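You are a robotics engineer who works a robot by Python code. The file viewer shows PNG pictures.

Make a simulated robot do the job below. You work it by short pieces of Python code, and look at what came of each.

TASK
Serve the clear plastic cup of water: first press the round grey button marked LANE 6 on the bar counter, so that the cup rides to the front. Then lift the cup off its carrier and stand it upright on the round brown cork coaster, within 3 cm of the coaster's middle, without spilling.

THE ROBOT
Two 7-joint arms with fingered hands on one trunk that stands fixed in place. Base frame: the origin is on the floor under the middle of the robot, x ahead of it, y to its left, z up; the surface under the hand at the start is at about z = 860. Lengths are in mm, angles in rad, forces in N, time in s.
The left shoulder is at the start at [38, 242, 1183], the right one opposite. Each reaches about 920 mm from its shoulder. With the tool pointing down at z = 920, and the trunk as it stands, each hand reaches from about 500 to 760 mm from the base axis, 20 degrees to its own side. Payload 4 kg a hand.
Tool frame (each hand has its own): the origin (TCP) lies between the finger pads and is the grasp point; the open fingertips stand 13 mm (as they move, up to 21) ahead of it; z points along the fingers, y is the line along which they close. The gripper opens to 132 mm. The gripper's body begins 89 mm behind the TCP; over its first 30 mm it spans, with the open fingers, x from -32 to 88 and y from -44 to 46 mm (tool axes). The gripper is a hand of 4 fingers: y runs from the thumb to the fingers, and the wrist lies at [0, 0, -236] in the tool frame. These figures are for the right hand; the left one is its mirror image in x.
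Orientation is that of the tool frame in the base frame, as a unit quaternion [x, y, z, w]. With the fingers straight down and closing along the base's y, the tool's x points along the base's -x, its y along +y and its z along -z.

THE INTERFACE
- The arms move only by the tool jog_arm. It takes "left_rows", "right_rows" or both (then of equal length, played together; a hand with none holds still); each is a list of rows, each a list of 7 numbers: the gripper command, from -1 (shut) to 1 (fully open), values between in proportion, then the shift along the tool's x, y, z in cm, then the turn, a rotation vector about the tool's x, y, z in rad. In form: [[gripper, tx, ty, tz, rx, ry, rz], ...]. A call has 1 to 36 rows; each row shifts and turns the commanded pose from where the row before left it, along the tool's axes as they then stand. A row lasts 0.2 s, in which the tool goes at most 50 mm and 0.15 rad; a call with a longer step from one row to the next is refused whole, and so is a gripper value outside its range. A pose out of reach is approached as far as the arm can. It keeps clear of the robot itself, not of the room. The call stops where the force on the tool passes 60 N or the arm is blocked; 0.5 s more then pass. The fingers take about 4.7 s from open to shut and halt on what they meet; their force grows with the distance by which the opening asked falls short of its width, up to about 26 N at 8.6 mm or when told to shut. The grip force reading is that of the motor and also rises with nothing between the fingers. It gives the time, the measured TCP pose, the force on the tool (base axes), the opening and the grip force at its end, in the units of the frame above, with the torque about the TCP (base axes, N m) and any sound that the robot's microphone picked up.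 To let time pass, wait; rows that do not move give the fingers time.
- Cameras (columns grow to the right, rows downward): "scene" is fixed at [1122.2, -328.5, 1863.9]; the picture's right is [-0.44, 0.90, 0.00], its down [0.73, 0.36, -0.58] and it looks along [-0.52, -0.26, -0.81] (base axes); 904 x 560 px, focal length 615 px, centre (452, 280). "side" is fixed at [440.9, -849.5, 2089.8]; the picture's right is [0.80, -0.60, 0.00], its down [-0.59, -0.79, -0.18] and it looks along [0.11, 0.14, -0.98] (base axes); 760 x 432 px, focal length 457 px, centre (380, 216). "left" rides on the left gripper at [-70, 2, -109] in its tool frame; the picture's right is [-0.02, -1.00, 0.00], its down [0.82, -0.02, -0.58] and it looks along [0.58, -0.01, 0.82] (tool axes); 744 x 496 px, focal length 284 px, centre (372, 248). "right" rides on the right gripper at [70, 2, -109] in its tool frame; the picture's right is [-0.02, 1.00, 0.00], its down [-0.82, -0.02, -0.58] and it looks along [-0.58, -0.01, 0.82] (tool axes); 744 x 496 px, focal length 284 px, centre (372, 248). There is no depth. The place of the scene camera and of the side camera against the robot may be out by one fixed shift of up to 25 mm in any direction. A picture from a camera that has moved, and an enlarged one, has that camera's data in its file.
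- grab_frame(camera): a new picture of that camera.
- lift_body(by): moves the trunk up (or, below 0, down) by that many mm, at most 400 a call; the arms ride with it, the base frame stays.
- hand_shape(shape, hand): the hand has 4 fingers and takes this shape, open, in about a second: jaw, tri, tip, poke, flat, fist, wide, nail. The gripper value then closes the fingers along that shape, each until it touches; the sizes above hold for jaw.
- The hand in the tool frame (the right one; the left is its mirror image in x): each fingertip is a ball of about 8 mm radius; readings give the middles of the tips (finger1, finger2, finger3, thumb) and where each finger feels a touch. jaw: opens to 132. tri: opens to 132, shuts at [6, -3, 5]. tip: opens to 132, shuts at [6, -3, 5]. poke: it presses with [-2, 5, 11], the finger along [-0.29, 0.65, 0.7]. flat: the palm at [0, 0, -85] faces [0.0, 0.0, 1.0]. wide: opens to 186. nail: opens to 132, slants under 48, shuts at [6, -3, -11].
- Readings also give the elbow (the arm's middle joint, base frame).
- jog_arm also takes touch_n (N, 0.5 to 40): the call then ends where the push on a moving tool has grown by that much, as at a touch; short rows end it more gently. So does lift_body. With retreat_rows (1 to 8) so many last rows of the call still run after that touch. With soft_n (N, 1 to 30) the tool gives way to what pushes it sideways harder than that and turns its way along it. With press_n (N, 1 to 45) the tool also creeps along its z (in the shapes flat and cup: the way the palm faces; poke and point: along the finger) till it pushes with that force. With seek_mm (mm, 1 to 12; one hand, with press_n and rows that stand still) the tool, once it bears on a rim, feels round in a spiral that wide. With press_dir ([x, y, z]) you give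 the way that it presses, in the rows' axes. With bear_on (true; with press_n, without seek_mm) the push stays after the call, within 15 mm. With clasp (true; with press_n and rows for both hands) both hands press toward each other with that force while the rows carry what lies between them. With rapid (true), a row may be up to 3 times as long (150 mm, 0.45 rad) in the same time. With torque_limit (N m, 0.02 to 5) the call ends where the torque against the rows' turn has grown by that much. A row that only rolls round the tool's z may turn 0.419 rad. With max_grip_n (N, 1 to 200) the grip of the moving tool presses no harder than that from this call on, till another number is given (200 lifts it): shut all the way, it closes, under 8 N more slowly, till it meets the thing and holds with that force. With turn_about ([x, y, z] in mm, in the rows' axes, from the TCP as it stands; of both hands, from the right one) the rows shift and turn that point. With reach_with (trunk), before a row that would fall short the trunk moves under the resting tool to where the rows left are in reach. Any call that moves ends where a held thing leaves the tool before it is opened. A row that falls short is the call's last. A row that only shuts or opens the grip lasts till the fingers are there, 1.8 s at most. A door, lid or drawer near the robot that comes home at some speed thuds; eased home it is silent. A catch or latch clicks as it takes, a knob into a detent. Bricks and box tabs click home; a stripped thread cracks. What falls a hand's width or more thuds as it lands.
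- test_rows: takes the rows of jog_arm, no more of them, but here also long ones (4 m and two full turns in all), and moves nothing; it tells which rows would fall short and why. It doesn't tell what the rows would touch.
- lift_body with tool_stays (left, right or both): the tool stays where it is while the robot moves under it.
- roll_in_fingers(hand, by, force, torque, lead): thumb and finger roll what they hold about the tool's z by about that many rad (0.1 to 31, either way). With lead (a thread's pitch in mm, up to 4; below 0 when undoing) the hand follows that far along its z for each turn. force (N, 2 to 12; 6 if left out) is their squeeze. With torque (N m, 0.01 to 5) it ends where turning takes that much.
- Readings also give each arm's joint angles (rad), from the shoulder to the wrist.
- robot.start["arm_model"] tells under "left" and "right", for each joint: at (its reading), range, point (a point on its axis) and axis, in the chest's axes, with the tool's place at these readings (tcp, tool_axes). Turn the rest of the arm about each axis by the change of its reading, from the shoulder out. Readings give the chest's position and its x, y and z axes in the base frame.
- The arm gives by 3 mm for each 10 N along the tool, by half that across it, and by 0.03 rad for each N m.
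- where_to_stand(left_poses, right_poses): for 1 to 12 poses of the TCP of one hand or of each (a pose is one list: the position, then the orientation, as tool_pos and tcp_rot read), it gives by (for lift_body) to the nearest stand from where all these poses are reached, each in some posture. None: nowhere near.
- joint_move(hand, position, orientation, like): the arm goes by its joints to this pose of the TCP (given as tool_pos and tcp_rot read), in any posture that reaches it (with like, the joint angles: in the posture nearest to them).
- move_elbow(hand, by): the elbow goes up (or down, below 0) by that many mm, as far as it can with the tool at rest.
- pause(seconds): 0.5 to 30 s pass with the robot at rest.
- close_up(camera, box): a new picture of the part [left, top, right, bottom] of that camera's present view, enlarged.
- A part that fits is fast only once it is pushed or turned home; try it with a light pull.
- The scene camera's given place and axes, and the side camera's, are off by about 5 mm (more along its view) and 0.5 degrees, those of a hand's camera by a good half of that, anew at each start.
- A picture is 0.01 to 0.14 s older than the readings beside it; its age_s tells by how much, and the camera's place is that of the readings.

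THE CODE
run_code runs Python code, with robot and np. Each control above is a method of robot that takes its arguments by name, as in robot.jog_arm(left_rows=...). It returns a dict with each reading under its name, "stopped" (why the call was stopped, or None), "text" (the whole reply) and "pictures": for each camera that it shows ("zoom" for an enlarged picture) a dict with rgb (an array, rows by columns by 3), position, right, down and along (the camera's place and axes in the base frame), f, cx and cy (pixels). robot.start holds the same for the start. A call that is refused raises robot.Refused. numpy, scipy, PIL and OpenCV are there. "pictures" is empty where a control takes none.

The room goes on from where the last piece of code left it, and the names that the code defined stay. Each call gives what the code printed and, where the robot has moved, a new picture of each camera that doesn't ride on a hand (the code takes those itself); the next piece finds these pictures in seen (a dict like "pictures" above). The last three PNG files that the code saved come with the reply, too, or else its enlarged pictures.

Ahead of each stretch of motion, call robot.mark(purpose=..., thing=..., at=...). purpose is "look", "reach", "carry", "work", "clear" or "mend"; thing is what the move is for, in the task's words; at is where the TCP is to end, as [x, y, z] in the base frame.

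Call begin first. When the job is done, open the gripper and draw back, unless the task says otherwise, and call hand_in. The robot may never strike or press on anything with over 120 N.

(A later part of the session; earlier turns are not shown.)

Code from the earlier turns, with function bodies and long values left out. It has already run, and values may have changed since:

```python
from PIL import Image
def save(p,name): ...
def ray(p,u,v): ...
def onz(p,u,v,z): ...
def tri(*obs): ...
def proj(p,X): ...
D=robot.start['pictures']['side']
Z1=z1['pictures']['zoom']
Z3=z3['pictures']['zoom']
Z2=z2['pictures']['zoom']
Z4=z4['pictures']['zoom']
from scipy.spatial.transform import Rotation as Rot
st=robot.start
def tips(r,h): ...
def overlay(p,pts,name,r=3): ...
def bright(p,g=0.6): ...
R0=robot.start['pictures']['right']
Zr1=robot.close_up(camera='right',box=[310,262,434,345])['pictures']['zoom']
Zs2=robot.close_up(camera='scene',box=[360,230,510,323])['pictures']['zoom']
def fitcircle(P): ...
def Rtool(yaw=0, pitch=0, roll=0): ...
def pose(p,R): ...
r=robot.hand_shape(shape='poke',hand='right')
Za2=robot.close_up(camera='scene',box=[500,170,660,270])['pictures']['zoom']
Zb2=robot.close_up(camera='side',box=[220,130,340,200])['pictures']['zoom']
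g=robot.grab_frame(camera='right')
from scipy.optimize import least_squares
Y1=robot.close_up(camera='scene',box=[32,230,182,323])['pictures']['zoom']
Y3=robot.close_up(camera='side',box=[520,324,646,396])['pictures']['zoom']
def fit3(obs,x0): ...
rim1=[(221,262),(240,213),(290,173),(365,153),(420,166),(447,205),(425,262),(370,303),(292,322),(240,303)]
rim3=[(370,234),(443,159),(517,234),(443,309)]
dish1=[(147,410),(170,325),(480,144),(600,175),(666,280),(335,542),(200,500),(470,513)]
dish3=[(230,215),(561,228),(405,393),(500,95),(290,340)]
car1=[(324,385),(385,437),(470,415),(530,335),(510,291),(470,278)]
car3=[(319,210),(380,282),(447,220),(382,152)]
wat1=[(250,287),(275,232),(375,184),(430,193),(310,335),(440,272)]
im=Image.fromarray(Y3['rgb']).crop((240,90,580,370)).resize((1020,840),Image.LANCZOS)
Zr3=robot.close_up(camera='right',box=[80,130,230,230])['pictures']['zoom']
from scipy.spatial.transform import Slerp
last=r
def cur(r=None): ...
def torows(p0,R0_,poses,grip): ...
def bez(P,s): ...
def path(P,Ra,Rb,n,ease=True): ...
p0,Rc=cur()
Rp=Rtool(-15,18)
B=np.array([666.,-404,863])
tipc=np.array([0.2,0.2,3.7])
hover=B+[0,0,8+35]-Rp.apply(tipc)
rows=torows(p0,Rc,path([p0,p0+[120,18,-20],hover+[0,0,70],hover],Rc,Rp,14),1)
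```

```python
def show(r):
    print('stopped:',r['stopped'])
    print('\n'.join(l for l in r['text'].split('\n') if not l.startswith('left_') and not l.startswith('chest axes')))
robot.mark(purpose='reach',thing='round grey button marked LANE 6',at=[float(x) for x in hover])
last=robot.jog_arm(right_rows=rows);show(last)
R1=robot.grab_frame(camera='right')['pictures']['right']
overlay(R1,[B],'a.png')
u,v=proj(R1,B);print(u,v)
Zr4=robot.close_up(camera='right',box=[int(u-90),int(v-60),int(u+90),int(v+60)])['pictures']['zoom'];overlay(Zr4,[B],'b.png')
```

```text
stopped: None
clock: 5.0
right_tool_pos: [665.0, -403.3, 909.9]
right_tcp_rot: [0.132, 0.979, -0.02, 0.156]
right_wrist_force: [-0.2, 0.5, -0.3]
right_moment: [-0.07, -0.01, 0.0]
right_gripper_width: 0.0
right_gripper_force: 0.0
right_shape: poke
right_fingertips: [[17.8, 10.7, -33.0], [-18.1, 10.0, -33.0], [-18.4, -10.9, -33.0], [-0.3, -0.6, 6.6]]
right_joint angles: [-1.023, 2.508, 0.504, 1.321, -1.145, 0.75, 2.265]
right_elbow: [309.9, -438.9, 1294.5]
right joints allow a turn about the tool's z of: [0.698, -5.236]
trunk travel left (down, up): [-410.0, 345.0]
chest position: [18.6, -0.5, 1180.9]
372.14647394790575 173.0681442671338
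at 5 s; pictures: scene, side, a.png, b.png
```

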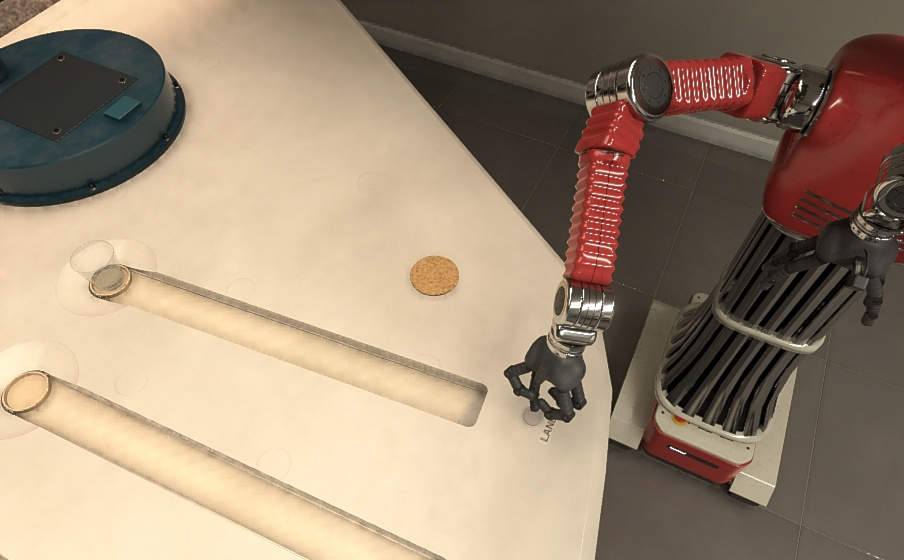

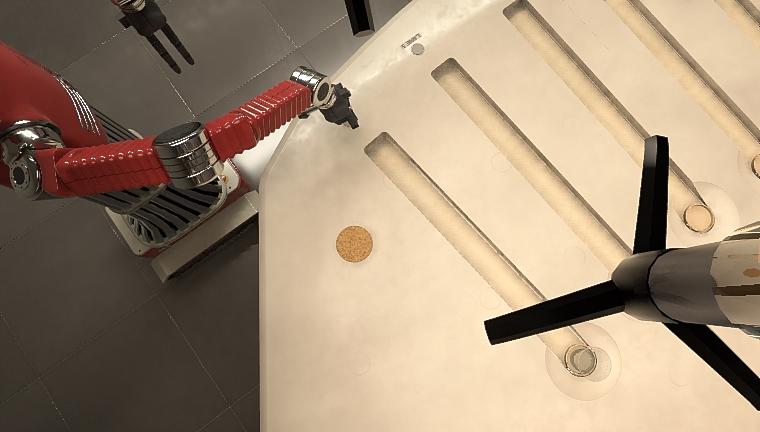

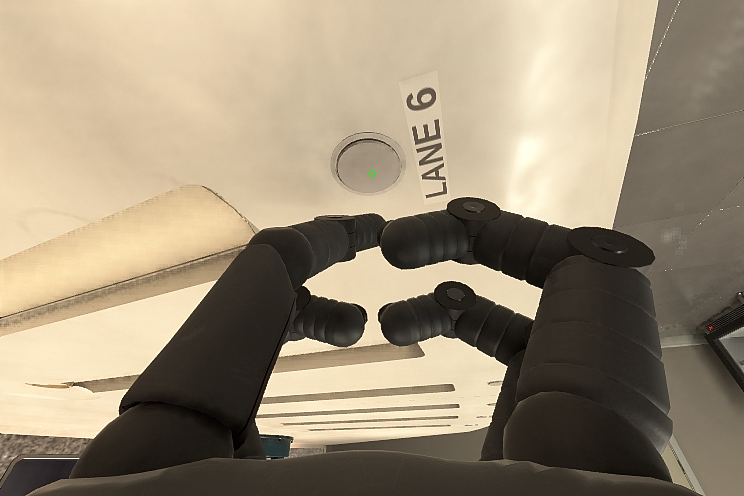

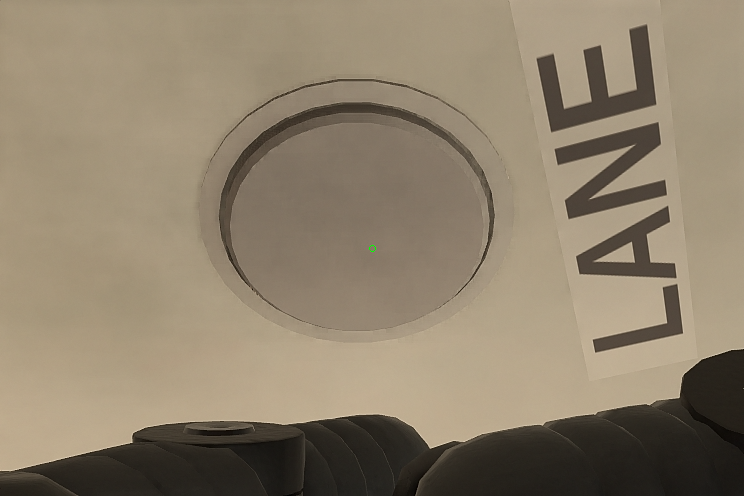

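```python
print(tri((Zr4,357,232),(Zr1,547,216),(Z4,324.5,171)))
B=onz(Zr4,357,232,863.5);print(B)
p0,Rc=cur();tipc=np.array(last['right_fingertips'][3])
tch=B+[0,0,8]-Rp.apply(tipc);print(p0,tch)
ps=[(p0+(tch+[0,0,6]-p0)*i/7,Rp) for i in range(1,8)]+[(tch+[0,0,6-1.8*i],Rp) for i in range(1,12)]
robot.mark(purpose='work',thing='round grey button marked LANE 6',at=[float(x) for x in tch-[0,0,3]])
last=robot.jog_arm(right_rows=torows(p0,Rc,ps,1),touch_n=7);show(last)
print(tips(last,'right'))
R2=robot.grab_frame(camera='right')['pictures']['right'];save(R2,'a.png')
```

```text
(array([ 663.521, -403.606,  865.954]), [np.float64(2.586498779437657), np.float64(1.0861862762494832), np.float64(3.1547278610974665)])
[ 662.503 -405.1    863.5  ]
[ 665.  -403.3  909.9] [ 660.413 -403.919  877.684]
stopped: stopped in row 15 (right hand): the force on the tool changed by as much as was asked; the commanded pose now lies on the row's line, as far along as the tool got
clock: 8.5
right_tool_pos: [662.7, -403.9, 876.3]
right_tcp_rot: [0.127, 0.98, -0.019, 0.154]
right_wrist_force: [1.4, -0.6, 1.8]
right_moment: [0.04, -0.01, -0.02]
right_gripper_width: 0.0
right_gripper_force: 0.1
right_shape: poke
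right_fingertips: [[17.8, 10.7, -33.0], [-18.1, 10.0, -33.0], [-18.4, -10.9, -33.0], [-0.2, 0.2, 5.0]]
right_touch: [-, -, -, [0.6, 1.2, 15.4]]
right_joint angles: [-1.08, 2.52, 0.489, 1.309, -1.15, 0.688, 2.269]
right_elbow: [320.2, -439.1, 1274.9]
right joints allow a turn about the tool's z of: [0.698, -5.236]
trunk travel left (down, up): [-409.0, 346.0]
chest position: [18.2, -0.5, 1180.8]
heard: click
stopped in row 15 (right hand): the force on the tool changed by as much as was asked; the commanded pose now lies on the row's line, as far along as the tool got
[[ 639.247 -386.71   902.277]
 [ 672.109 -396.108  913.278]
 [ 667.064 -416.392  913.331]
 [ 664.419 -404.137  871.602]]
at 9 s; pictures: scene, side, a.png
```

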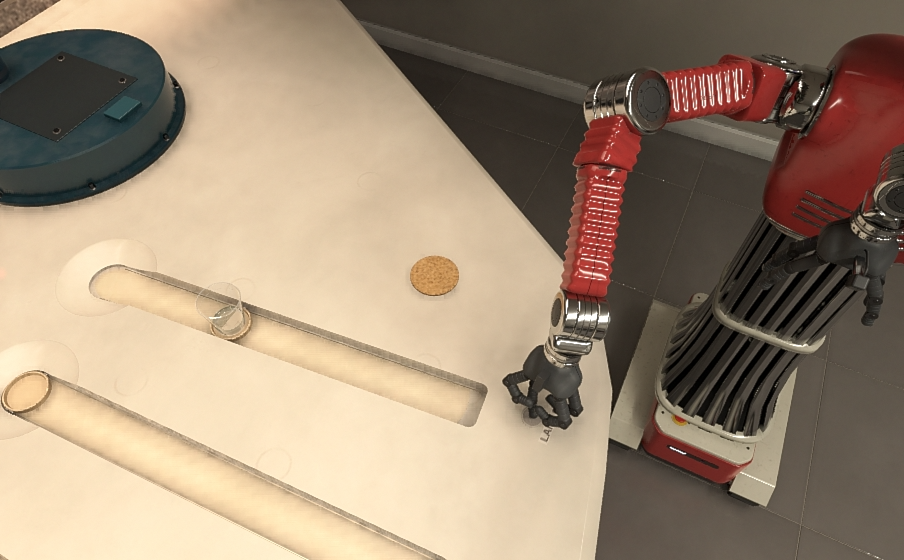

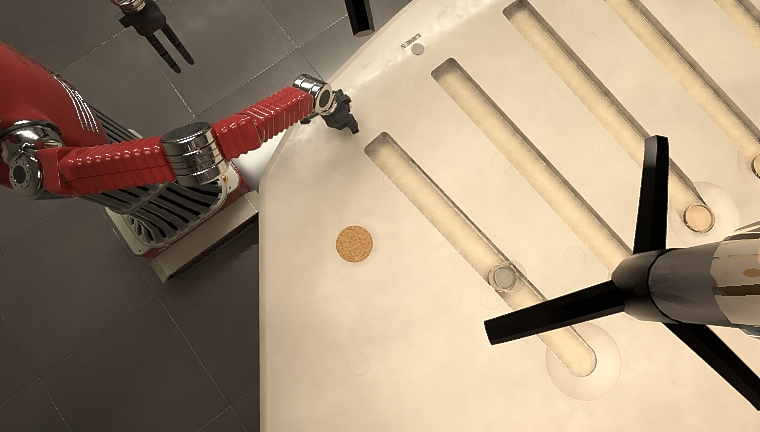

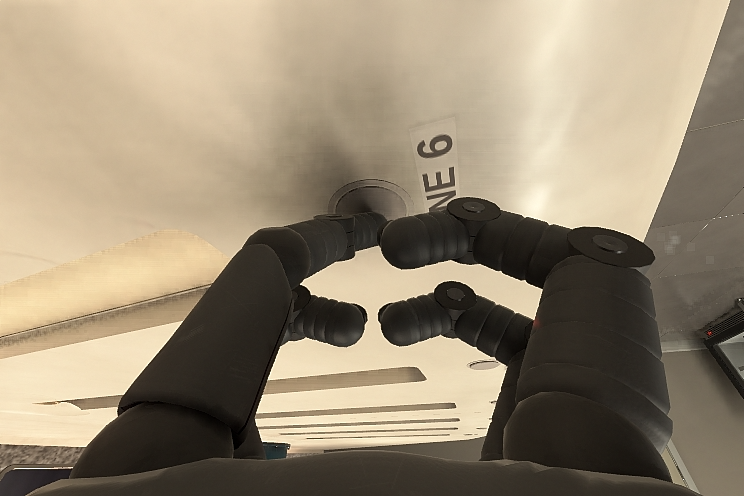

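```python
p0,Rc=cur()
Rg=Rtool(-25,40)
pre=np.array([696,-545,897.])-Rg.apply([0,0,140])
ps=path([p0,p0+[0,0,70],pre+[5,45,0],pre],Rc,Rg,11)
rows=torows(p0,Rc,ps,1)
t=robot.test_rows(right_rows=rows)['text'];print(pre,t)
if 'every row' in t:
    robot.mark(purpose='reach',thing='clear plastic cup of water',at=[float(x) for x in pre])
    last=robot.jog_arm(right_rows=rows);show(last)
    last=robot.hand_shape(shape='jaw',hand='right');show(last)
    R3=robot.grab_frame(camera='right')['pictures']['right'];save(R3,'a.png')
```

```text
[ 614.441 -506.968 1004.246] every row is in reach
right fingertips at the last pose, as now bent (base frame): [[585.0, -482.0, 1019.0], [610.0, -493.0, 1042.0], [601.0, -513.0, 1042.0], [616.0, -508.0, 1000.0]]
stopped: None
clock: 14.9
right_tool_pos: [610.3, -506.1, 1004.5]
right_tcp_rot: [0.204, 0.917, -0.075, 0.335]
right_wrist_force: [0.6, 0.0, -0.2]
right_moment: [0.03, -0.01, -0.02]
right_gripper_width: 0.0
right_gripper_force: 0.1
right_shape: poke
right_fingertips: [[17.8, 10.7, -33.0], [-18.1, 10.0, -33.0], [-18.4, -10.9, -33.0], [-0.2, 0.2, 5.0]]
right_joint angles: [-0.59, 2.175, 0.314, 1.777, -1.939, 0.737, 2.908]
right_elbow: [190.3, -528.5, 1329.9]
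right joints allow a turn about the tool's z of: [0.175, -6.109]
trunk travel left (down, up): [-409.0, 346.0]
chest position: [18.3, -0.6, 1180.4]
stopped: None
clock: 15.8
right_tool_pos: [610.4, -506.3, 1004.1]
right_tcp_rot: [0.203, 0.917, -0.075, 0.334]
right_wrist_force: [-0.3, 0.5, 0.2]
right_moment: [0.0, 0.01, 0.0]
right_gripper_width: 131.2
right_gripper_force: 0.1
right_shape: jaw
right_fingertips: [[17.8, 71.9, 5.9], [-17.6, 72.9, 6.2], [-17.6, -72.9, 6.1], [17.2, -71.3, 6.7]]
right_joint angles: [-0.592, 2.175, 0.314, 1.775, -1.939, 0.737, 2.908]
right_elbow: [190.7, -528.3, 1326.8]
trunk travel left (down, up): [-409.0, 346.0]
chest position: [18.5, -0.6, 1180.4]
at 16 s; pictures: scene, side, a.png
```

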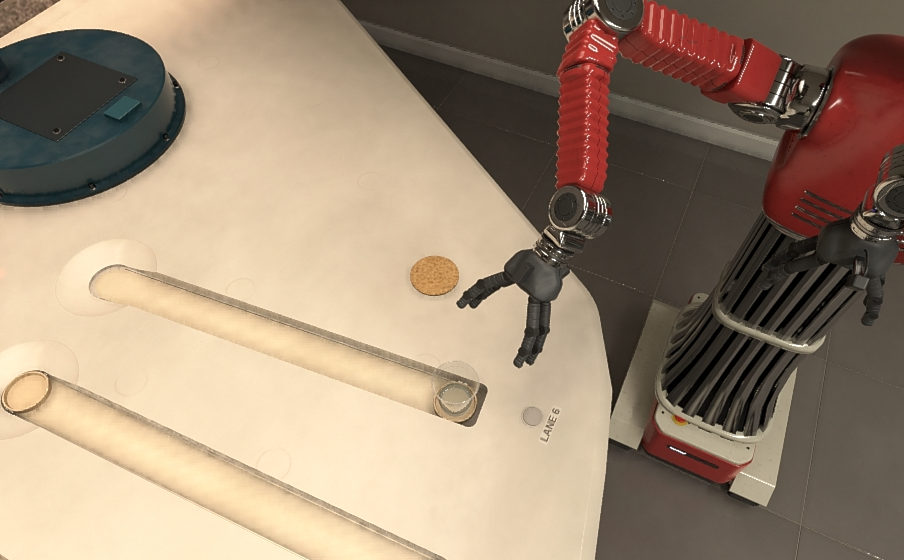

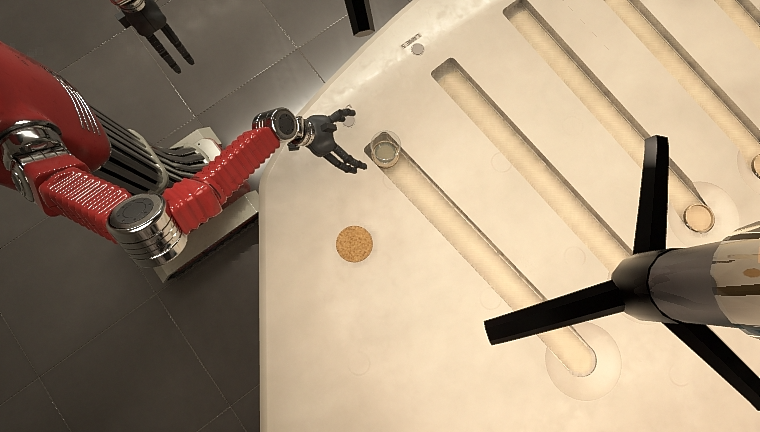

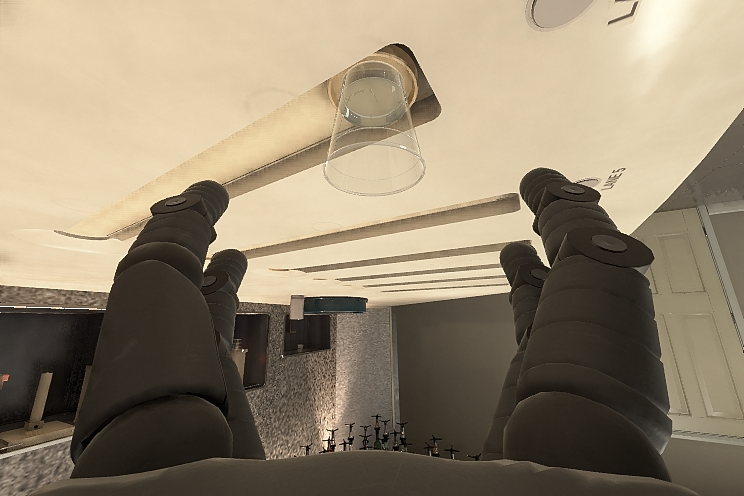

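```python
Cr=robot.close_up(camera='right',box=[255,42,495,202])['pictures']['zoom']
Cs=robot.close_up(camera='scene',box=[385,345,535,438])['pictures']['zoom']
Cd=robot.close_up(camera='side',box=[323,113,450,185])['pictures']['zoom']
def up(p,name,k=2):
    im=Image.fromarray(np.asarray(p['rgb']).astype(np.uint8));im.resize((im.width*k,im.height*k),Image.LANCZOS).save(name)
up(Cr,'a.png');save(Cs,'b.png');save(Cd,'c.png')
```

```text
at 16 s; pictures: a.png, b.png, c.png
```

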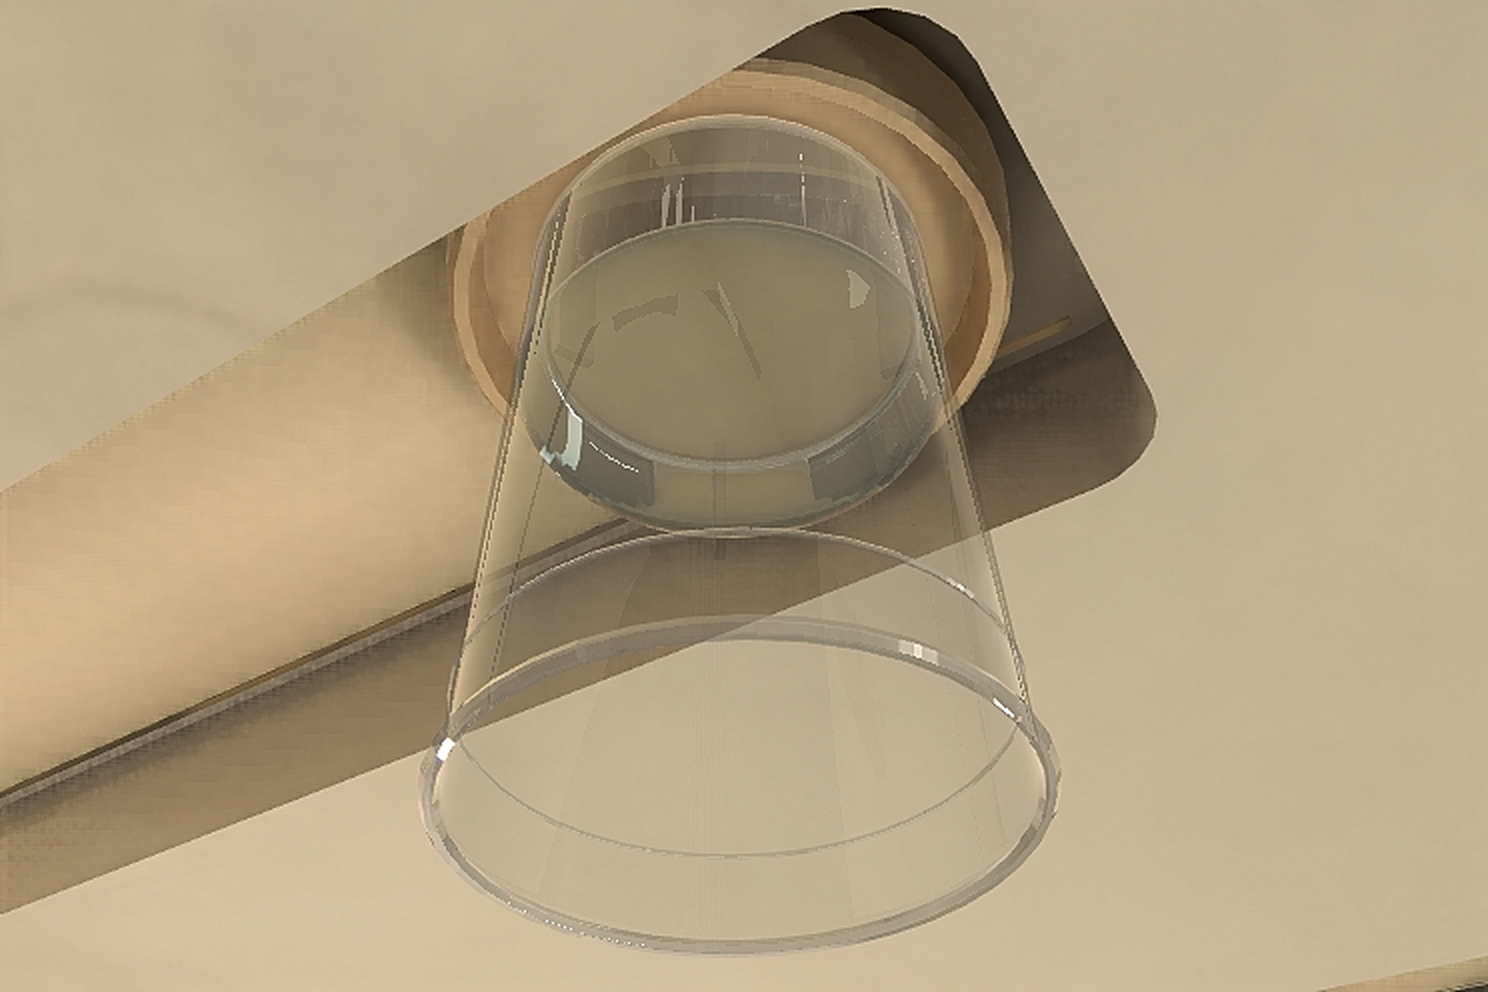

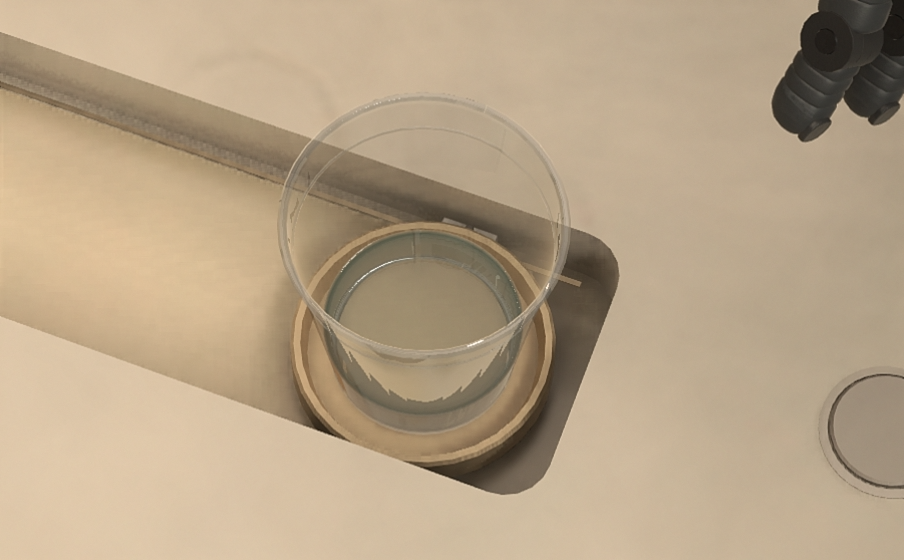

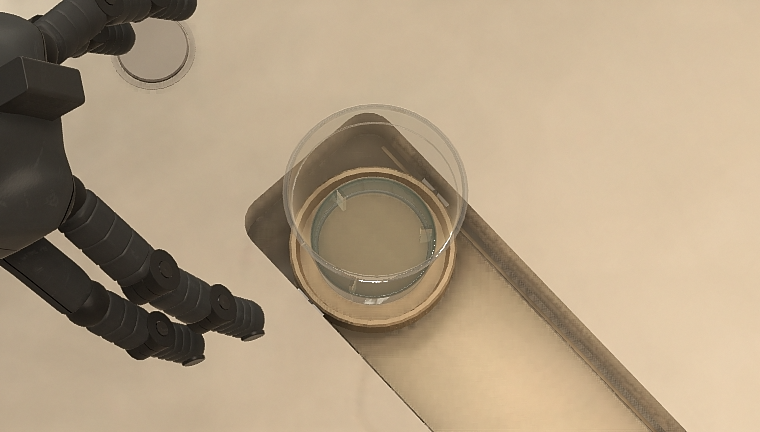

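```python
h=lambda L:[(u/2,v/2) for u,v in L]
rimr=h([(420,795),(1061,778),(740,955),(735,615),(500,906),(1000,880),(600,941),(900,932),(590,637),(900,638)])
baser=h([(725,115),(600,155),(850,150),(660,123),(790,123),(570,182),(885,182)])
rims=[(279,225),(424,92),(570,222),(425,358)]
rimd=[(283,192),(375,104),(468,192),(375,280)]
bases=[(424,435),(365,412),(485,410),(345,385),(505,383)]
# correct fixed cameras by a shift, using the button (top at z=865)
Btrue=np.array([662.5,-404.5,865.])
Bf,_=tri((Z2,543,286.5),(Z4,324.5,171));print('button by fixed',Bf,_)
def shifted(p,ref,u,v):
    o,d=ray(ref,u,v);X=o+d*((Bf-o)@d);q=dict(p);q['position']=p['position']+(Btrue-X);return q
Cs_=shifted(Cs,Z2,543,286.5);Cd_=shifted(Cd,Z4,324.5,171)
print('rim fixed',fit3([(Cs_,rims),(Cd_,rimd)],[696,-545,925,41]))
print('rim all',fit3([(Cs_,rims),(Cd_,rimd),(Cr,rimr)],[696,-545,925,41]))
for z in (918,922,926,930):print(z,fitcircle([onz(Cr,u,v,z) for u,v in rimr]))
for z in (828,832,836,840):print(z,fitcircle([onz(Cr,u,v,z) for u,v in baser]),fitcircle([onz(Cs_,u,v,z) for u,v in bases]))
print('base all',fit3([(Cs_,bases),(Cr,baser)],[696,-545,835,30]))
print('coaster fixed',tri((shifted(Zs2,Z2,543,286.5),450.5,269.5),(shifted(D,Z4,324.5,171),354.5,244)))
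co3=[(121,175),(140,108),(190,66),(260,52),(350,68),(450,120),(540,210),(588,330),(560,420),(450,457),(300,412),(180,318)]
for z in (864,866):print(z,fitcircle([onz(Zr3,u,v,z) for u,v in co3]))
# finger joints in tool frame from the start picture
Rs=Rot.from_quat(st['right_tcp_rot']);ps_=np.array(st['right_tool_pos'])
for n,(u,v),xx in (('PIP',(610,245),28),('DIP',(580,193),27),('tip',(553,190),18)):
    o,d=ray(R0,u,v);o=Rs.inv().apply(o-ps_);d=Rs.inv().apply(d);print(n,o+d*(xx-o[0])/d[0])
Cs2=robot.close_up(camera='scene',box=[385,345,535,438])['pictures']['zoom']
print('change',np.percentile(np.abs(Cs2['rgb'].astype(int)-Cs['rgb']),[50,99,99.9]))
```

```text
button by fixed [ 668.588 -392.664  846.28 ] [np.float64(1.150702951438098), np.float64(1.1507029514380072)]
rim fixed (array([ 690.459, -543.288,  927.388,   41.555]), np.float64(0.5323477354513283))
rim all (array([ 690.322, -542.069,  925.274,   42.216]), np.float64(1.1201886478082048))
918 (array([ 702.204, -546.608]), np.float64(45.2968950558322), np.float64(0.5700948700872506))
922 (array([ 695.742, -543.571]), np.float64(43.85201802056607), np.float64(0.5519100257463759))
926 (array([ 689.279, -540.534]), np.float64(42.407140985282716), np.float64(0.5337251814054786))
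930 (array([ 682.816, -537.497]), np.float64(40.962263950004484), np.float64(0.5155403370646019))
828 (array([ 700.934, -546.497]), np.float64(28.75335067049472), np.float64(0.10539216204394969)) (array([ 685.708, -544.413]), np.float64(26.267411268936407), np.float64(0.15619543133827096))
832 (array([ 697.195, -544.731]), np.float64(28.219398011798795), np.float64(0.10343501883056988)) (array([ 687.343, -543.642]), np.float64(26.167761971364577), np.float64(0.1556028809398535))
836 (array([ 693.456, -542.965]), np.float64(27.68544535311014), np.float64(0.10147787561704119)) (array([ 688.978, -542.871]), np.float64(26.06811267379841), np.float64(0.15501033054133115))
840 (array([ 689.717, -541.199]), np.float64(27.15149269443026), np.float64(0.0995207324035806)) (array([ 690.613, -542.101]), np.float64(25.968463376235736), np.float64(0.15441778014284768))
base all (array([ 689.988, -541.903,  837.746,   25.88 ]), np.float64(0.44661440107873984))
coaster fixed (array([ 464.333, -700.717,  864.993]), [np.float64(1.909317070068182), np.float64(1.9093170700681095)])
864 (array([ 469.845, -704.085]), np.float64(50.59016183492135), np.float64(0.3940307474694402))
866 (array([ 469.053, -702.437]), np.float64(50.271784479127845), np.float64(0.3915510070825825))
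PIP [ 28.     58.423 -50.406]
DIP [ 27.     70.423 -18.511]
tip [18.    76.118  4.135]
change [1. 3. 4.]
at 16 s; pictures: 047_zoom.png
```

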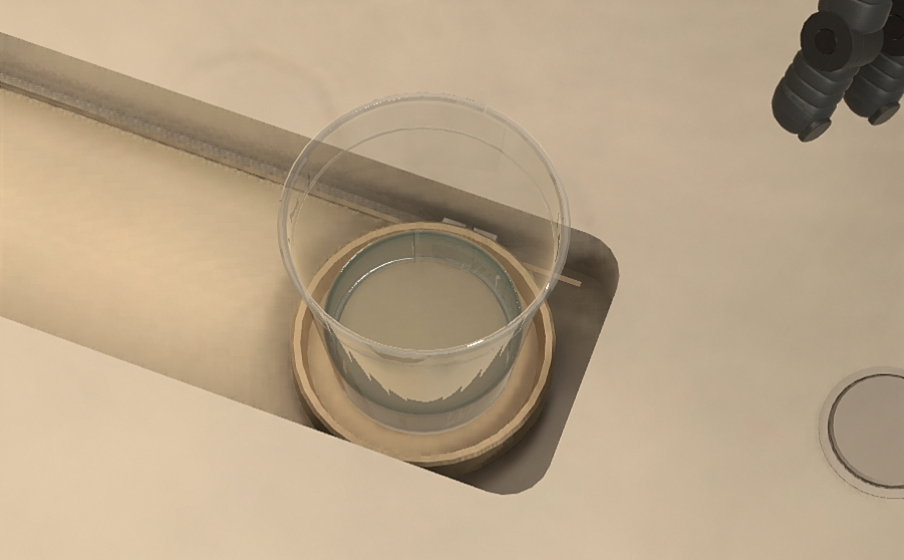

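```python
C=np.array([690.3,-542.]);CO=np.array([467.,-702.])
am=robot.start['arm_model']['right']
def fk(q,r=None):
    r=r or last
    R=Rot.identity();t=np.zeros(3);pts=[]
    for i in range(7):
        a=R.apply(am['axis'][i]);p=R.apply(am['point'][i])+t;pts.append(p)
        Q=Rot.from_rotvec(a/np.linalg.norm(a)*(q[i]-am['at'][i]));R=Q*R;t=Q.apply(t-p)+p
    Cx=np.array(r['chest axes']).T;cp=np.array(r['chest position'])
    return cp+Cx@(R.apply(am['tcp'])+t),Rot.from_matrix(Cx@R.as_matrix()@np.array(am['tool_axes']).T),[cp+Cx@p for p in pts]
rg=np.array(am['range'])
def ik(p,R,q0):
    def res(q):
        a,b,_=fk(q);return np.r_[a-p,300*(b*R.inv()).as_rotvec(),3*(q-q0)]
    s=least_squares(res,np.clip(q0,rg[:,0]+.051,rg[:,1]-.051),bounds=(rg[:,0]+.05,rg[:,1]-.05));return s.x,np.linalg.norm(s.fun[:6])
q0=np.array(last['right_joint angles']);print(fk(q0)[0])
for th,yg,yc in ((40,-25,-25),(40,-25,-45),(45,-25,-35),(45,-25,-50)):
    q=q0;print(th,yg,yc)
    for p,R in [(np.r_[C,902],Rtool(yg,th)),(np.r_[C,960],Rtool(yg,th)),(np.r_[(C+CO)/2,965],Rtool((yg+yc)/2,th)),(np.r_[CO,960],Rtool(yc,th)),(np.r_[CO,930],Rtool(yc,th)),(np.r_[CO,930]-Rtool(yc,th).apply([0,0,60]),Rtool(yc,th))]:
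        q,e=ik(p,R,q);print('  ',q,round(e,1),fk(q)[2][3].round())
# straight-finger model against the cup
def rad(z):return 27+13*(z-838)/89
def dist(P):
    r=np.hypot(P[:,0],P[:,1]);z=P[:,2]
    dw=np.where(z<926,(r-rad(z))*0.99,1e3);dr=np.hypot(r-40.3,z-926)-1.3
    return np.minimum(dw,dr)
for th,f0,z0 in ((40,3,893),(40,6,891),(45,3,891),(45,6,891),(45,0,890),(50,4,891)):
    s,c=np.sin(np.radians(th)),np.cos(np.radians(th));ez=np.array([s,0,-c]);ex=np.array([-c,0,-s]);out=[]
    for xx in (-18,18):
        for y in np.arange(74,30,-.1):
            tt=np.linspace(0,1,107);P=np.array([f0,0,z0])+xx*ex+np.outer(-105*tt,ez)+np.outer(y+(33-y)*tt,[0,1,0])
            d=dist(P)-(8+2.5*tt)
            if d.min()<0:i=d.argmin();out.append((round(y,1),int(i),P[i].round(1)));break
    print(th,f0,z0,out)
```

```text
[ 609.702 -506.395 1005.317]
40 -25 -25
   [-1.056  2.341  0.425  1.325 -1.835  0.464  2.846] 0.1 [ 280. -488. 1265.]
   [-0.931  2.311  0.439  1.362 -1.719  0.556  2.695] 0.0 [ 262. -495. 1291.]
   [-0.536  1.948  0.2    1.624 -1.896  0.622  2.574] 0.1 [ 140. -569. 1275.]
   [-0.632  1.299  0.805  1.712 -2.045  1.038  2.014] 0.1 [   7. -590. 1111.]
   [-0.642  1.296  0.734  1.698 -2.07   0.958  2.039] 0.0 [   5. -589. 1108.]
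   [-0.664  1.183  0.946  1.853 -2.078  1.167  1.994] 0.0 [ -23. -580. 1086.]
40 -25 -45
   [-1.056  2.341  0.425  1.325 -1.835  0.464  2.846] 0.1 [ 280. -488. 1265.]
   [-0.931  2.311  0.439  1.362 -1.719  0.556  2.695] 0.0 [ 262. -495. 1291.]
   [-0.603  2.003  0.25   1.637 -1.99   0.729  2.851] 0.1 [ 158. -561. 1283.]
   [ 0.005  1.957 -0.433  1.771 -2.064  0.694  2.952] 0.1 [  73. -575. 1300.]
   [ 0.03   1.845 -0.432  1.757 -2.163  0.745  2.952] 0.0 [  69. -587. 1262.]
   [ 0.335  1.932 -0.642  1.928 -2.117  0.828  2.952] 0.1 [  33. -580. 1291.]
45 -25 -35
   [-1.102  2.249  0.561  1.373 -2.08   0.527  2.952] 8.4 [ 264. -508. 1248.]
   [-0.976  2.225  0.553  1.433 -2.023  0.603  2.884] 0.0 [ 248. -514. 1272.]
   [-0.718  1.8    0.504  1.694 -2.2    0.793  2.755] 0.0 [ 124. -584. 1228.]
   [-0.764  1.319  0.843  1.808 -2.273  1.006  2.379] 0.0 [   3. -591. 1121.]
   [-0.777  1.325  0.768  1.79  -2.319  0.93   2.436] 0.0 [   3. -591. 1121.]
   [-0.791  1.201  0.952  1.97  -2.302  1.123  2.36 ] 0.0 [ -30. -582. 1099.]
45 -25 -50
   [-1.102  2.249  0.561  1.373 -2.08   0.527  2.952] 8.4 [ 264. -508. 1248.]
   [-0.976  2.225  0.553  1.433 -2.023  0.603  2.884] 0.0 [ 248. -514. 1272.]
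   [-0.746  1.87   0.496  1.697 -2.235  0.875  2.952] 0.0 [ 142. -576. 1242.]
   [-0.721  1.43   0.728  1.826 -2.404  1.17   2.77 ] 0.0 [  33. -596. 1144.]
   [-0.752  1.447  0.661  1.809 -2.444  1.099  2.846] 0.0 [  36. -596. 1146.]
   [-0.731  1.335  0.813  1.994 -2.441  1.306  2.767] 0.0 [   9. -592. 1123.]
40 3 893 [(np.float64(57.0), 32, array([ -3.6,  49.8, 928.9])), (np.float64(40.0), 3, array([-12.7,  39.8, 883.7]))]
40 6 891 [(np.float64(58.1), 35, array([ -2.5,  49.8, 929.1])), (np.float64(40.7), 9, array([-13.5,  40. , 886.3]))]
45 3 891 [(np.float64(57.4), 34, array([ -8.1,  49.6, 927.5])), (np.float64(39.8), 2, array([-11.1,  39.7, 879.7]))]
45 6 891 [(np.float64(58.1), 35, array([ -5.8,  49.8, 928.2])), (np.float64(40.7), 7, array([-11.6,  40.2, 883.2]))]
45 0 890 [(np.float64(56.8), 35, array([-11.8,  48.9, 927.2])), (np.float64(38.7), 0, array([-12.7,  38.7, 877.3]))]
50 4 891 [(np.float64(57.1), 35, array([-11. ,  49.1, 927.1])), (np.float64(40.1), 3, array([ -9.8,  39.9, 879.1]))]
at 16 s; pictures: none, as the robot has not moved
```

```python
def contacts(th,f0,z0):
    s,c=np.sin(np.radians(th)),np.cos(np.radians(th));ez=np.array([s,0,-c]);ex=np.array([-c,0,-s]);out=[]
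    for xx in (-18,18):
        for y in np.arange(74,30,-.1):
            L=np.arange(0,106.);yy=np.interp(L,[0,23,105],[y,y-1.5,33])
            P=np.array([f0,0,z0])+xx*ex+np.outer(-L,ez)+np.outer(yy,[0,1,0])
            d=dist(P)-np.interp(L,[0,23,105],[8,8.3,10.5])
            if d.min()<0:
                i=d.argmin();n=np.array([(dist(P[i:i+1]+e*.01)-dist(P[i:i+1]))[0]/.01 for e in np.eye(3)]);n/=np.linalg.norm(n)
                out.append((y,i,P[i]-8*n,n));break
    l=out[0][2]-out[1][2];l[1]=0;l/=np.linalg.norm(l)
    def mu(F,n):fn=F@n;return np.linalg.norm(F-fn*n)/fn
    m=min(max(mu(np.array([0,1,0])+a*l,out[0][3]),mu(np.array([0,1,0])-a*l,out[1][3])) for a in np.linspace(-.6,.6,61))
    return out,m
for th in (25,30,35,40):
    for f0,z0 in ((0,898),(3,902),(0,906),(3,906)):
        o,m=contacts(th,f0,z0);print(th,f0,z0,'mu %.2f'%m,[(round(float(a[0]),1),int(a[1]),a[2].round().tolist()) for a in o])
for th,yg,yc in ((30,-25,-45),(35,-25,-42),(35,-20,-40)):
    q=q0;print(th,yg,yc)
    for p,R in [(np.r_[C,912],Rtool(yg,th)),(np.r_[C,970],Rtool(yg,th)),(np.r_[(C+CO)/2,975],Rtool((yg+yc)/2,th)),(np.r_[CO,970],Rtool(yc,th)),(np.r_[CO,940],Rtool(yc,th)),(np.r_[CO,940]-Rtool(yc,th).apply([0,0,100]),Rtool(yc,th))]:
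        q,e=ik(p,R,q);print('  ',q,round(e,1),fk(q)[2][3].round())
```

```text
25 0 898 mu 0.42 [(51.2, 26, [5.0, 42.0, 927.0]), (41.1, 37, [-27.0, 32.0, 926.0])]
25 3 902 mu 0.24 [(49.8, 20, [9.0, 41.0, 926.0]), (44.7, 34, [-23.0, 35.0, 926.0])]
25 0 906 mu 0.25 [(49.6, 15, [8.0, 41.0, 926.0]), (43.1, 29, [-24.0, 34.0, 926.0])]
25 3 906 mu 0.24 [(49.0, 16, [11.0, 40.0, 926.0]), (45.2, 30, [-22.0, 36.0, 926.0])]
30 0 898 mu 0.30 [(51.3, 25, [3.0, 42.0, 926.0]), (39.5, 3, [-14.0, 32.0, 893.0])]
30 3 902 mu 0.29 [(50.1, 19, [8.0, 41.0, 926.0]), (42.4, 36, [-26.0, 33.0, 926.0])]
30 0 906 mu 0.35 [(49.8, 15, [7.0, 41.0, 926.0]), (41.1, 31, [-26.0, 33.0, 926.0])]
30 3 906 mu 0.29 [(49.3, 15, [9.0, 41.0, 926.0]), (43.6, 31, [-24.0, 35.0, 926.0])]
35 0 898 mu 0.30 [(51.4, 25, [0.0, 42.0, 926.0]), (39.6, 0, [-12.0, 32.0, 889.0])]
35 3 902 mu 0.21 [(50.4, 19, [6.0, 41.0, 926.0]), (41.3, 5, [-12.0, 34.0, 897.0])]
35 0 906 mu 0.22 [(50.0, 14, [6.0, 41.0, 926.0]), (40.9, 0, [-12.0, 33.0, 897.0])]
35 3 906 mu 0.17 [(49.5, 14, [8.0, 41.0, 926.0]), (42.0, 6, [-12.0, 34.0, 902.0])]
40 0 898 mu 0.29 [(51.4, 25, [-2.0, 42.0, 926.0]), (39.8, 0, [-11.0, 32.0, 888.0])]
40 3 902 mu 0.21 [(50.6, 18, [4.0, 42.0, 926.0]), (41.3, 3, [-10.0, 34.0, 894.0])]
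40 0 906 mu 0.22 [(50.1, 13, [5.0, 41.0, 926.0]), (41.0, 0, [-11.0, 33.0, 896.0])]
40 3 906 mu 0.18 [(49.7, 14, [7.0, 41.0, 926.0]), (42.0, 3, [-10.0, 34.0, 898.0])]
30 -25 -45
   [-1.102  2.349  0.548  1.158 -1.362  0.641  2.339] 0.2 [ 287. -483. 1257.]
   [-0.992  2.332  0.562  1.178 -1.335  0.747  2.288] 0.0 [ 274. -487. 1283.]
   [-0.659  2.043  0.35   1.487 -1.61   0.83   2.514] 0.1 [ 173. -553. 1288.]
   [-0.123  2.029 -0.317  1.634 -1.6    0.715  2.593] 0.1 [  95. -564. 1320.]
   [-0.194  1.994 -0.293  1.629 -1.67   0.678  2.65 ] 0.0 [ 102. -569. 1305.]
   [ 0.117  2.184 -0.489  1.833 -1.53   0.734  2.631] 0.0 [  56. -540. 1373.]
35 -25 -42
   [-1.077  2.32   0.526  1.253 -1.586  0.569  2.548] 0.1 [ 278. -491. 1260.]
   [-0.964  2.295  0.547  1.279 -1.529  0.675  2.461] 0.0 [ 263. -497. 1284.]
   [-0.648  1.962  0.39   1.568 -1.812  0.823  2.607] 0.1 [ 155. -565. 1272.]
   [-0.595  1.438  0.721  1.706 -2.113  1.21   2.419] 0.1 [  39. -596. 1145.]
   [-0.624  1.44   0.662  1.698 -2.137  1.131  2.461] 0.0 [  39. -596. 1144.]
   [-0.573  1.31   0.929  1.931 -2.141  1.487  2.403] 0.0 [  12. -591. 1116.]
35 -20 -40
   [-1.086  2.283  0.559  1.25  -1.542  0.544  2.396] 0.1 [ 271. -500. 1255.]
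   [-0.973  2.259  0.58   1.276 -1.492  0.655  2.319] 0.0 [ 256. -505. 1278.]
   [-0.673  1.911  0.458  1.565 -1.812  0.834  2.504] 0.1 [ 146. -572. 1258.]
   [-0.627  1.43   0.757  1.703 -2.096  1.193  2.373] 0.1 [  36. -596. 1144.]
   [-0.656  1.433  0.698  1.695 -2.119  1.113  2.413] 0.0 [  36. -596. 1143.]
   [-0.606  1.3    0.965  1.927 -2.123  1.467  2.356] 0.0 [   7. -590. 1115.]
at 16 s; pictures: none, as the robot has not moved
```

```python
Rg=Rtool(-24,38)
fw=np.array([np.cos(np.radians(-24)),np.sin(np.radians(-24)),0])
G=np.r_[C,904]+3*fw-Rg.apply([0,0,12.5])
p0,Rc=cur()
ps=path([p0,G-Rg.apply([0,0,55]),G],Rc,Rg,9)
rows=torows(p0,Rc,ps,np.linspace(1,0.68,10)[1:])
Rco=Rtool(-42,38)
Pco=np.r_[CO,866]+(Rco*Rg.inv()).apply(G-np.r_[C,838])
t=robot.test_rows(right_rows=rows+torows(G,Rg,[(G+[0,0,60],Rg),(Pco+[0,0,35],Rco),(Pco-[0,0,5],Rco),(Pco-Rco.apply([0,0,100]),Rco)],0.68))['text'];print(G,Pco,t)
if 'every row' in t:
    robot.mark(purpose='reach',thing='clear plastic cup of water',at=[float(x) for x in G])
    last=robot.jog_arm(right_rows=rows);show(last);print(tips(last,'right'))
    R4=robot.grab_frame(camera='right')['pictures']['right']
    ring=lambda c,z,r:[np.r_[c+r*np.array([np.cos(a),np.sin(a)]),z] for a in np.linspace(0,2*np.pi,24,endpoint=False)]
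    overlay(R4,ring(C,926,41.5)+ring(C,838,27),'a.png',1)
    save(robot.close_up(camera='scene',box=[385,325,535,428])['pictures']['zoom'],'b.png')
    save(robot.close_up(camera='side',box=[323,113,450,185])['pictures']['zoom'],'c.png')
```

```text
[ 686.01 -540.09  913.85] [ 463.51  -698.858  941.85 ] every row is in reach
right fingertips at the last pose, as now bent (base frame): [[460.0, -598.0, 1006.0], [482.0, -616.0, 1028.0], [384.0, -724.0, 1028.0], [365.0, -705.0, 1006.0]]
stopped: None
clock: 18.1
right_tool_pos: [688.5, -542.3, 916.2]
right_tcp_rot: [0.195, 0.925, -0.068, 0.319]
right_wrist_force: [0.3, 0.0, 0.8]
right_moment: [-0.03, 0.02, 0.01]
right_gripper_width: 111.3
right_gripper_force: 0.1
right_shape: jaw
right_fingertips: [[17.4, 64.1, 5.4], [-18.3, 63.3, 4.8], [-17.8, -64.1, 4.4], [18.8, -64.4, 4.6]]
right_joint angles: [-1.019, 2.32, 0.44, 1.325, -1.703, 0.496, 2.679]
right_elbow: [272.8, -491.6, 1272.1]
right joints allow a turn about the tool's z of: [0.349, -5.585]
trunk travel left (down, up): [-409.0, 346.0]
chest position: [18.7, -0.6, 1180.4]
[[ 704.912 -479.497  901.13 ]
 [ 729.97  -491.408  923.618]
 [ 677.9   -607.682  923.802]
 [ 651.523 -596.392  901.075]]
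at 18 s; pictures: scene, side, a.png, b.png, c.png
```

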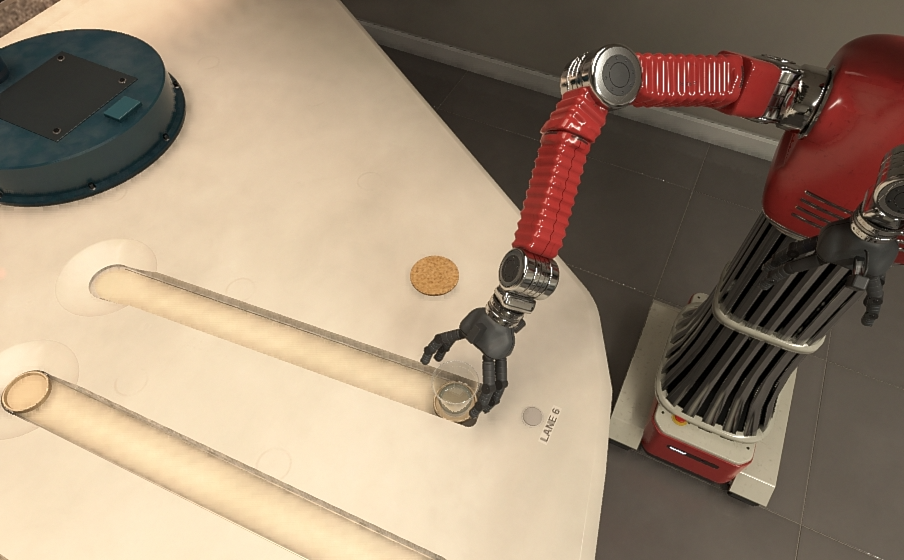

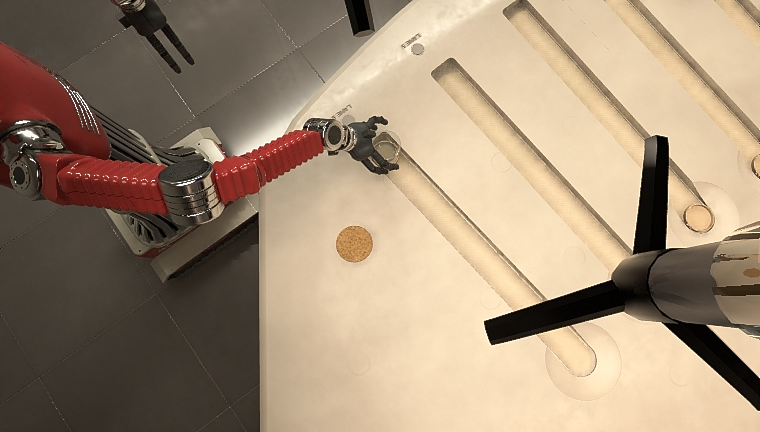

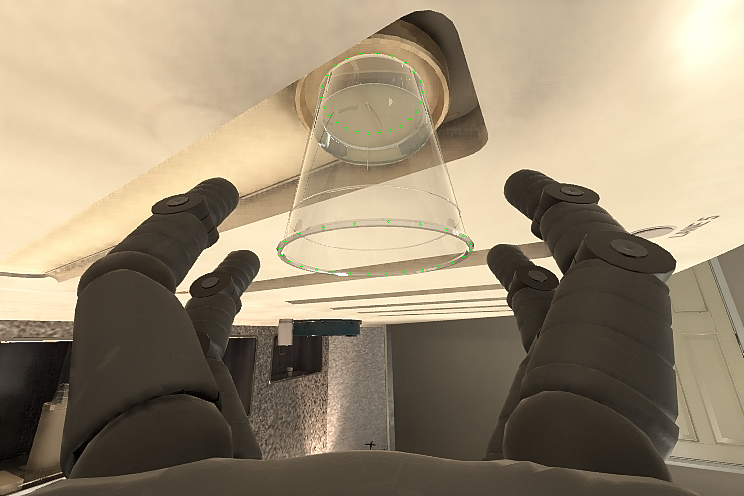

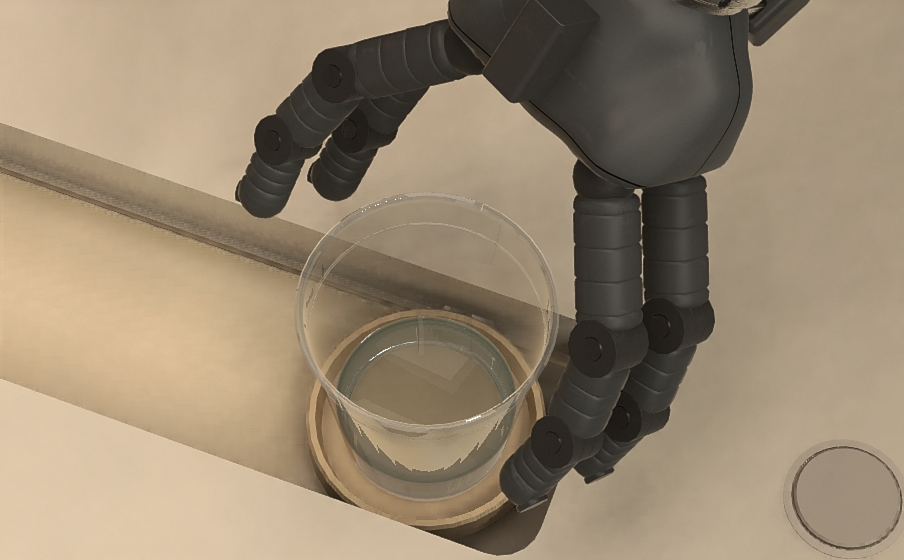

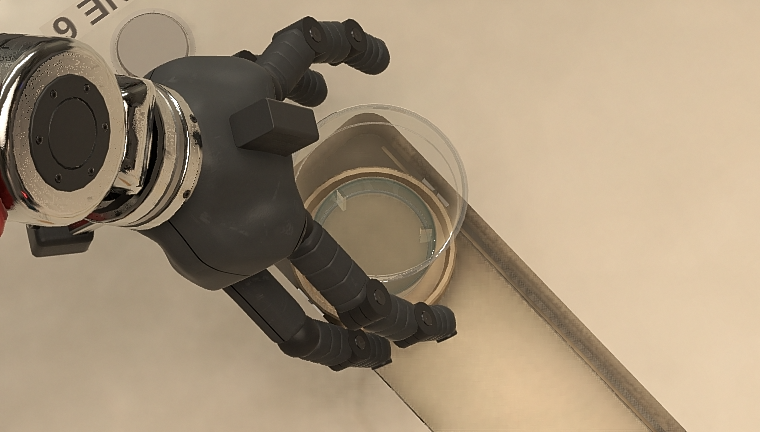

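```python
p0,Rc=cur()
G2=p0+[-0.8,1.5,-15]
ps=path([p0,G2],Rc,Rc,4)
rows=torows(p0,Rc,ps,[0.62,0.56,0.5,0.42])+[[-1,0,0,0,0,0,0]]*2
robot.mark(purpose='reach',thing='clear plastic cup of water',at=[float(x) for x in G2])
last=robot.jog_arm(right_rows=rows,max_grip_n=6);show(last);print(tips(last,'right'))
R5=robot.grab_frame(camera='right')['pictures']['right']
overlay(R5,ring(C,926,41.5)+ring(C,838,27),'a.png',1.5)
save(robot.close_up(camera='scene',box=[385,325,535,428])['pictures']['zoom'],'b.png')
save(robot.close_up(camera='side',box=[323,113,450,185])['pictures']['zoom'],'c.png')
```

```text
stopped: None
clock: 21.8
right_tool_pos: [687.5, -537.7, 900.1]
right_tcp_rot: [0.195, 0.925, -0.068, 0.319]
right_wrist_force: [-0.9, 0.5, 0.4]
right_mean force: [-0.29, -0.22, 0.38]
right_moment: [0.03, 0.0, -0.02]
right_gripper_width: 57.5
right_gripper_force: 6.3
right_shape: jaw
right_fingertips: [[18.6, 33.5, 5.1], [-18.1, 38.9, 5.0], [-17.6, -40.6, 4.7], [18.0, -36.1, 5.2]]
right_touch: [[15.0, 29.9, 7.6], [-16.6, 33.9, 2.1], [-19.2, -34.7, 4.6], [16.1, -30.2, 5.8]]
right_joint angles: [-1.049, 2.33, 0.433, 1.325, -1.745, 0.473, 2.735]
right_elbow: [280.6, -488.5, 1268.6]
right joints allow a turn about the tool's z of: [0.175, -5.76]
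trunk travel left (down, up): [-409.0, 346.0]
chest position: [18.6, -0.6, 1180.4]
[[ 690.512 -502.431  884.569]
 [ 719.078 -509.113  907.271]
 [ 686.421 -581.598  907.309]
 [ 662.874 -566.31   884.957]]
at 22 s; pictures: scene, side, a.png, b.png, c.png
```

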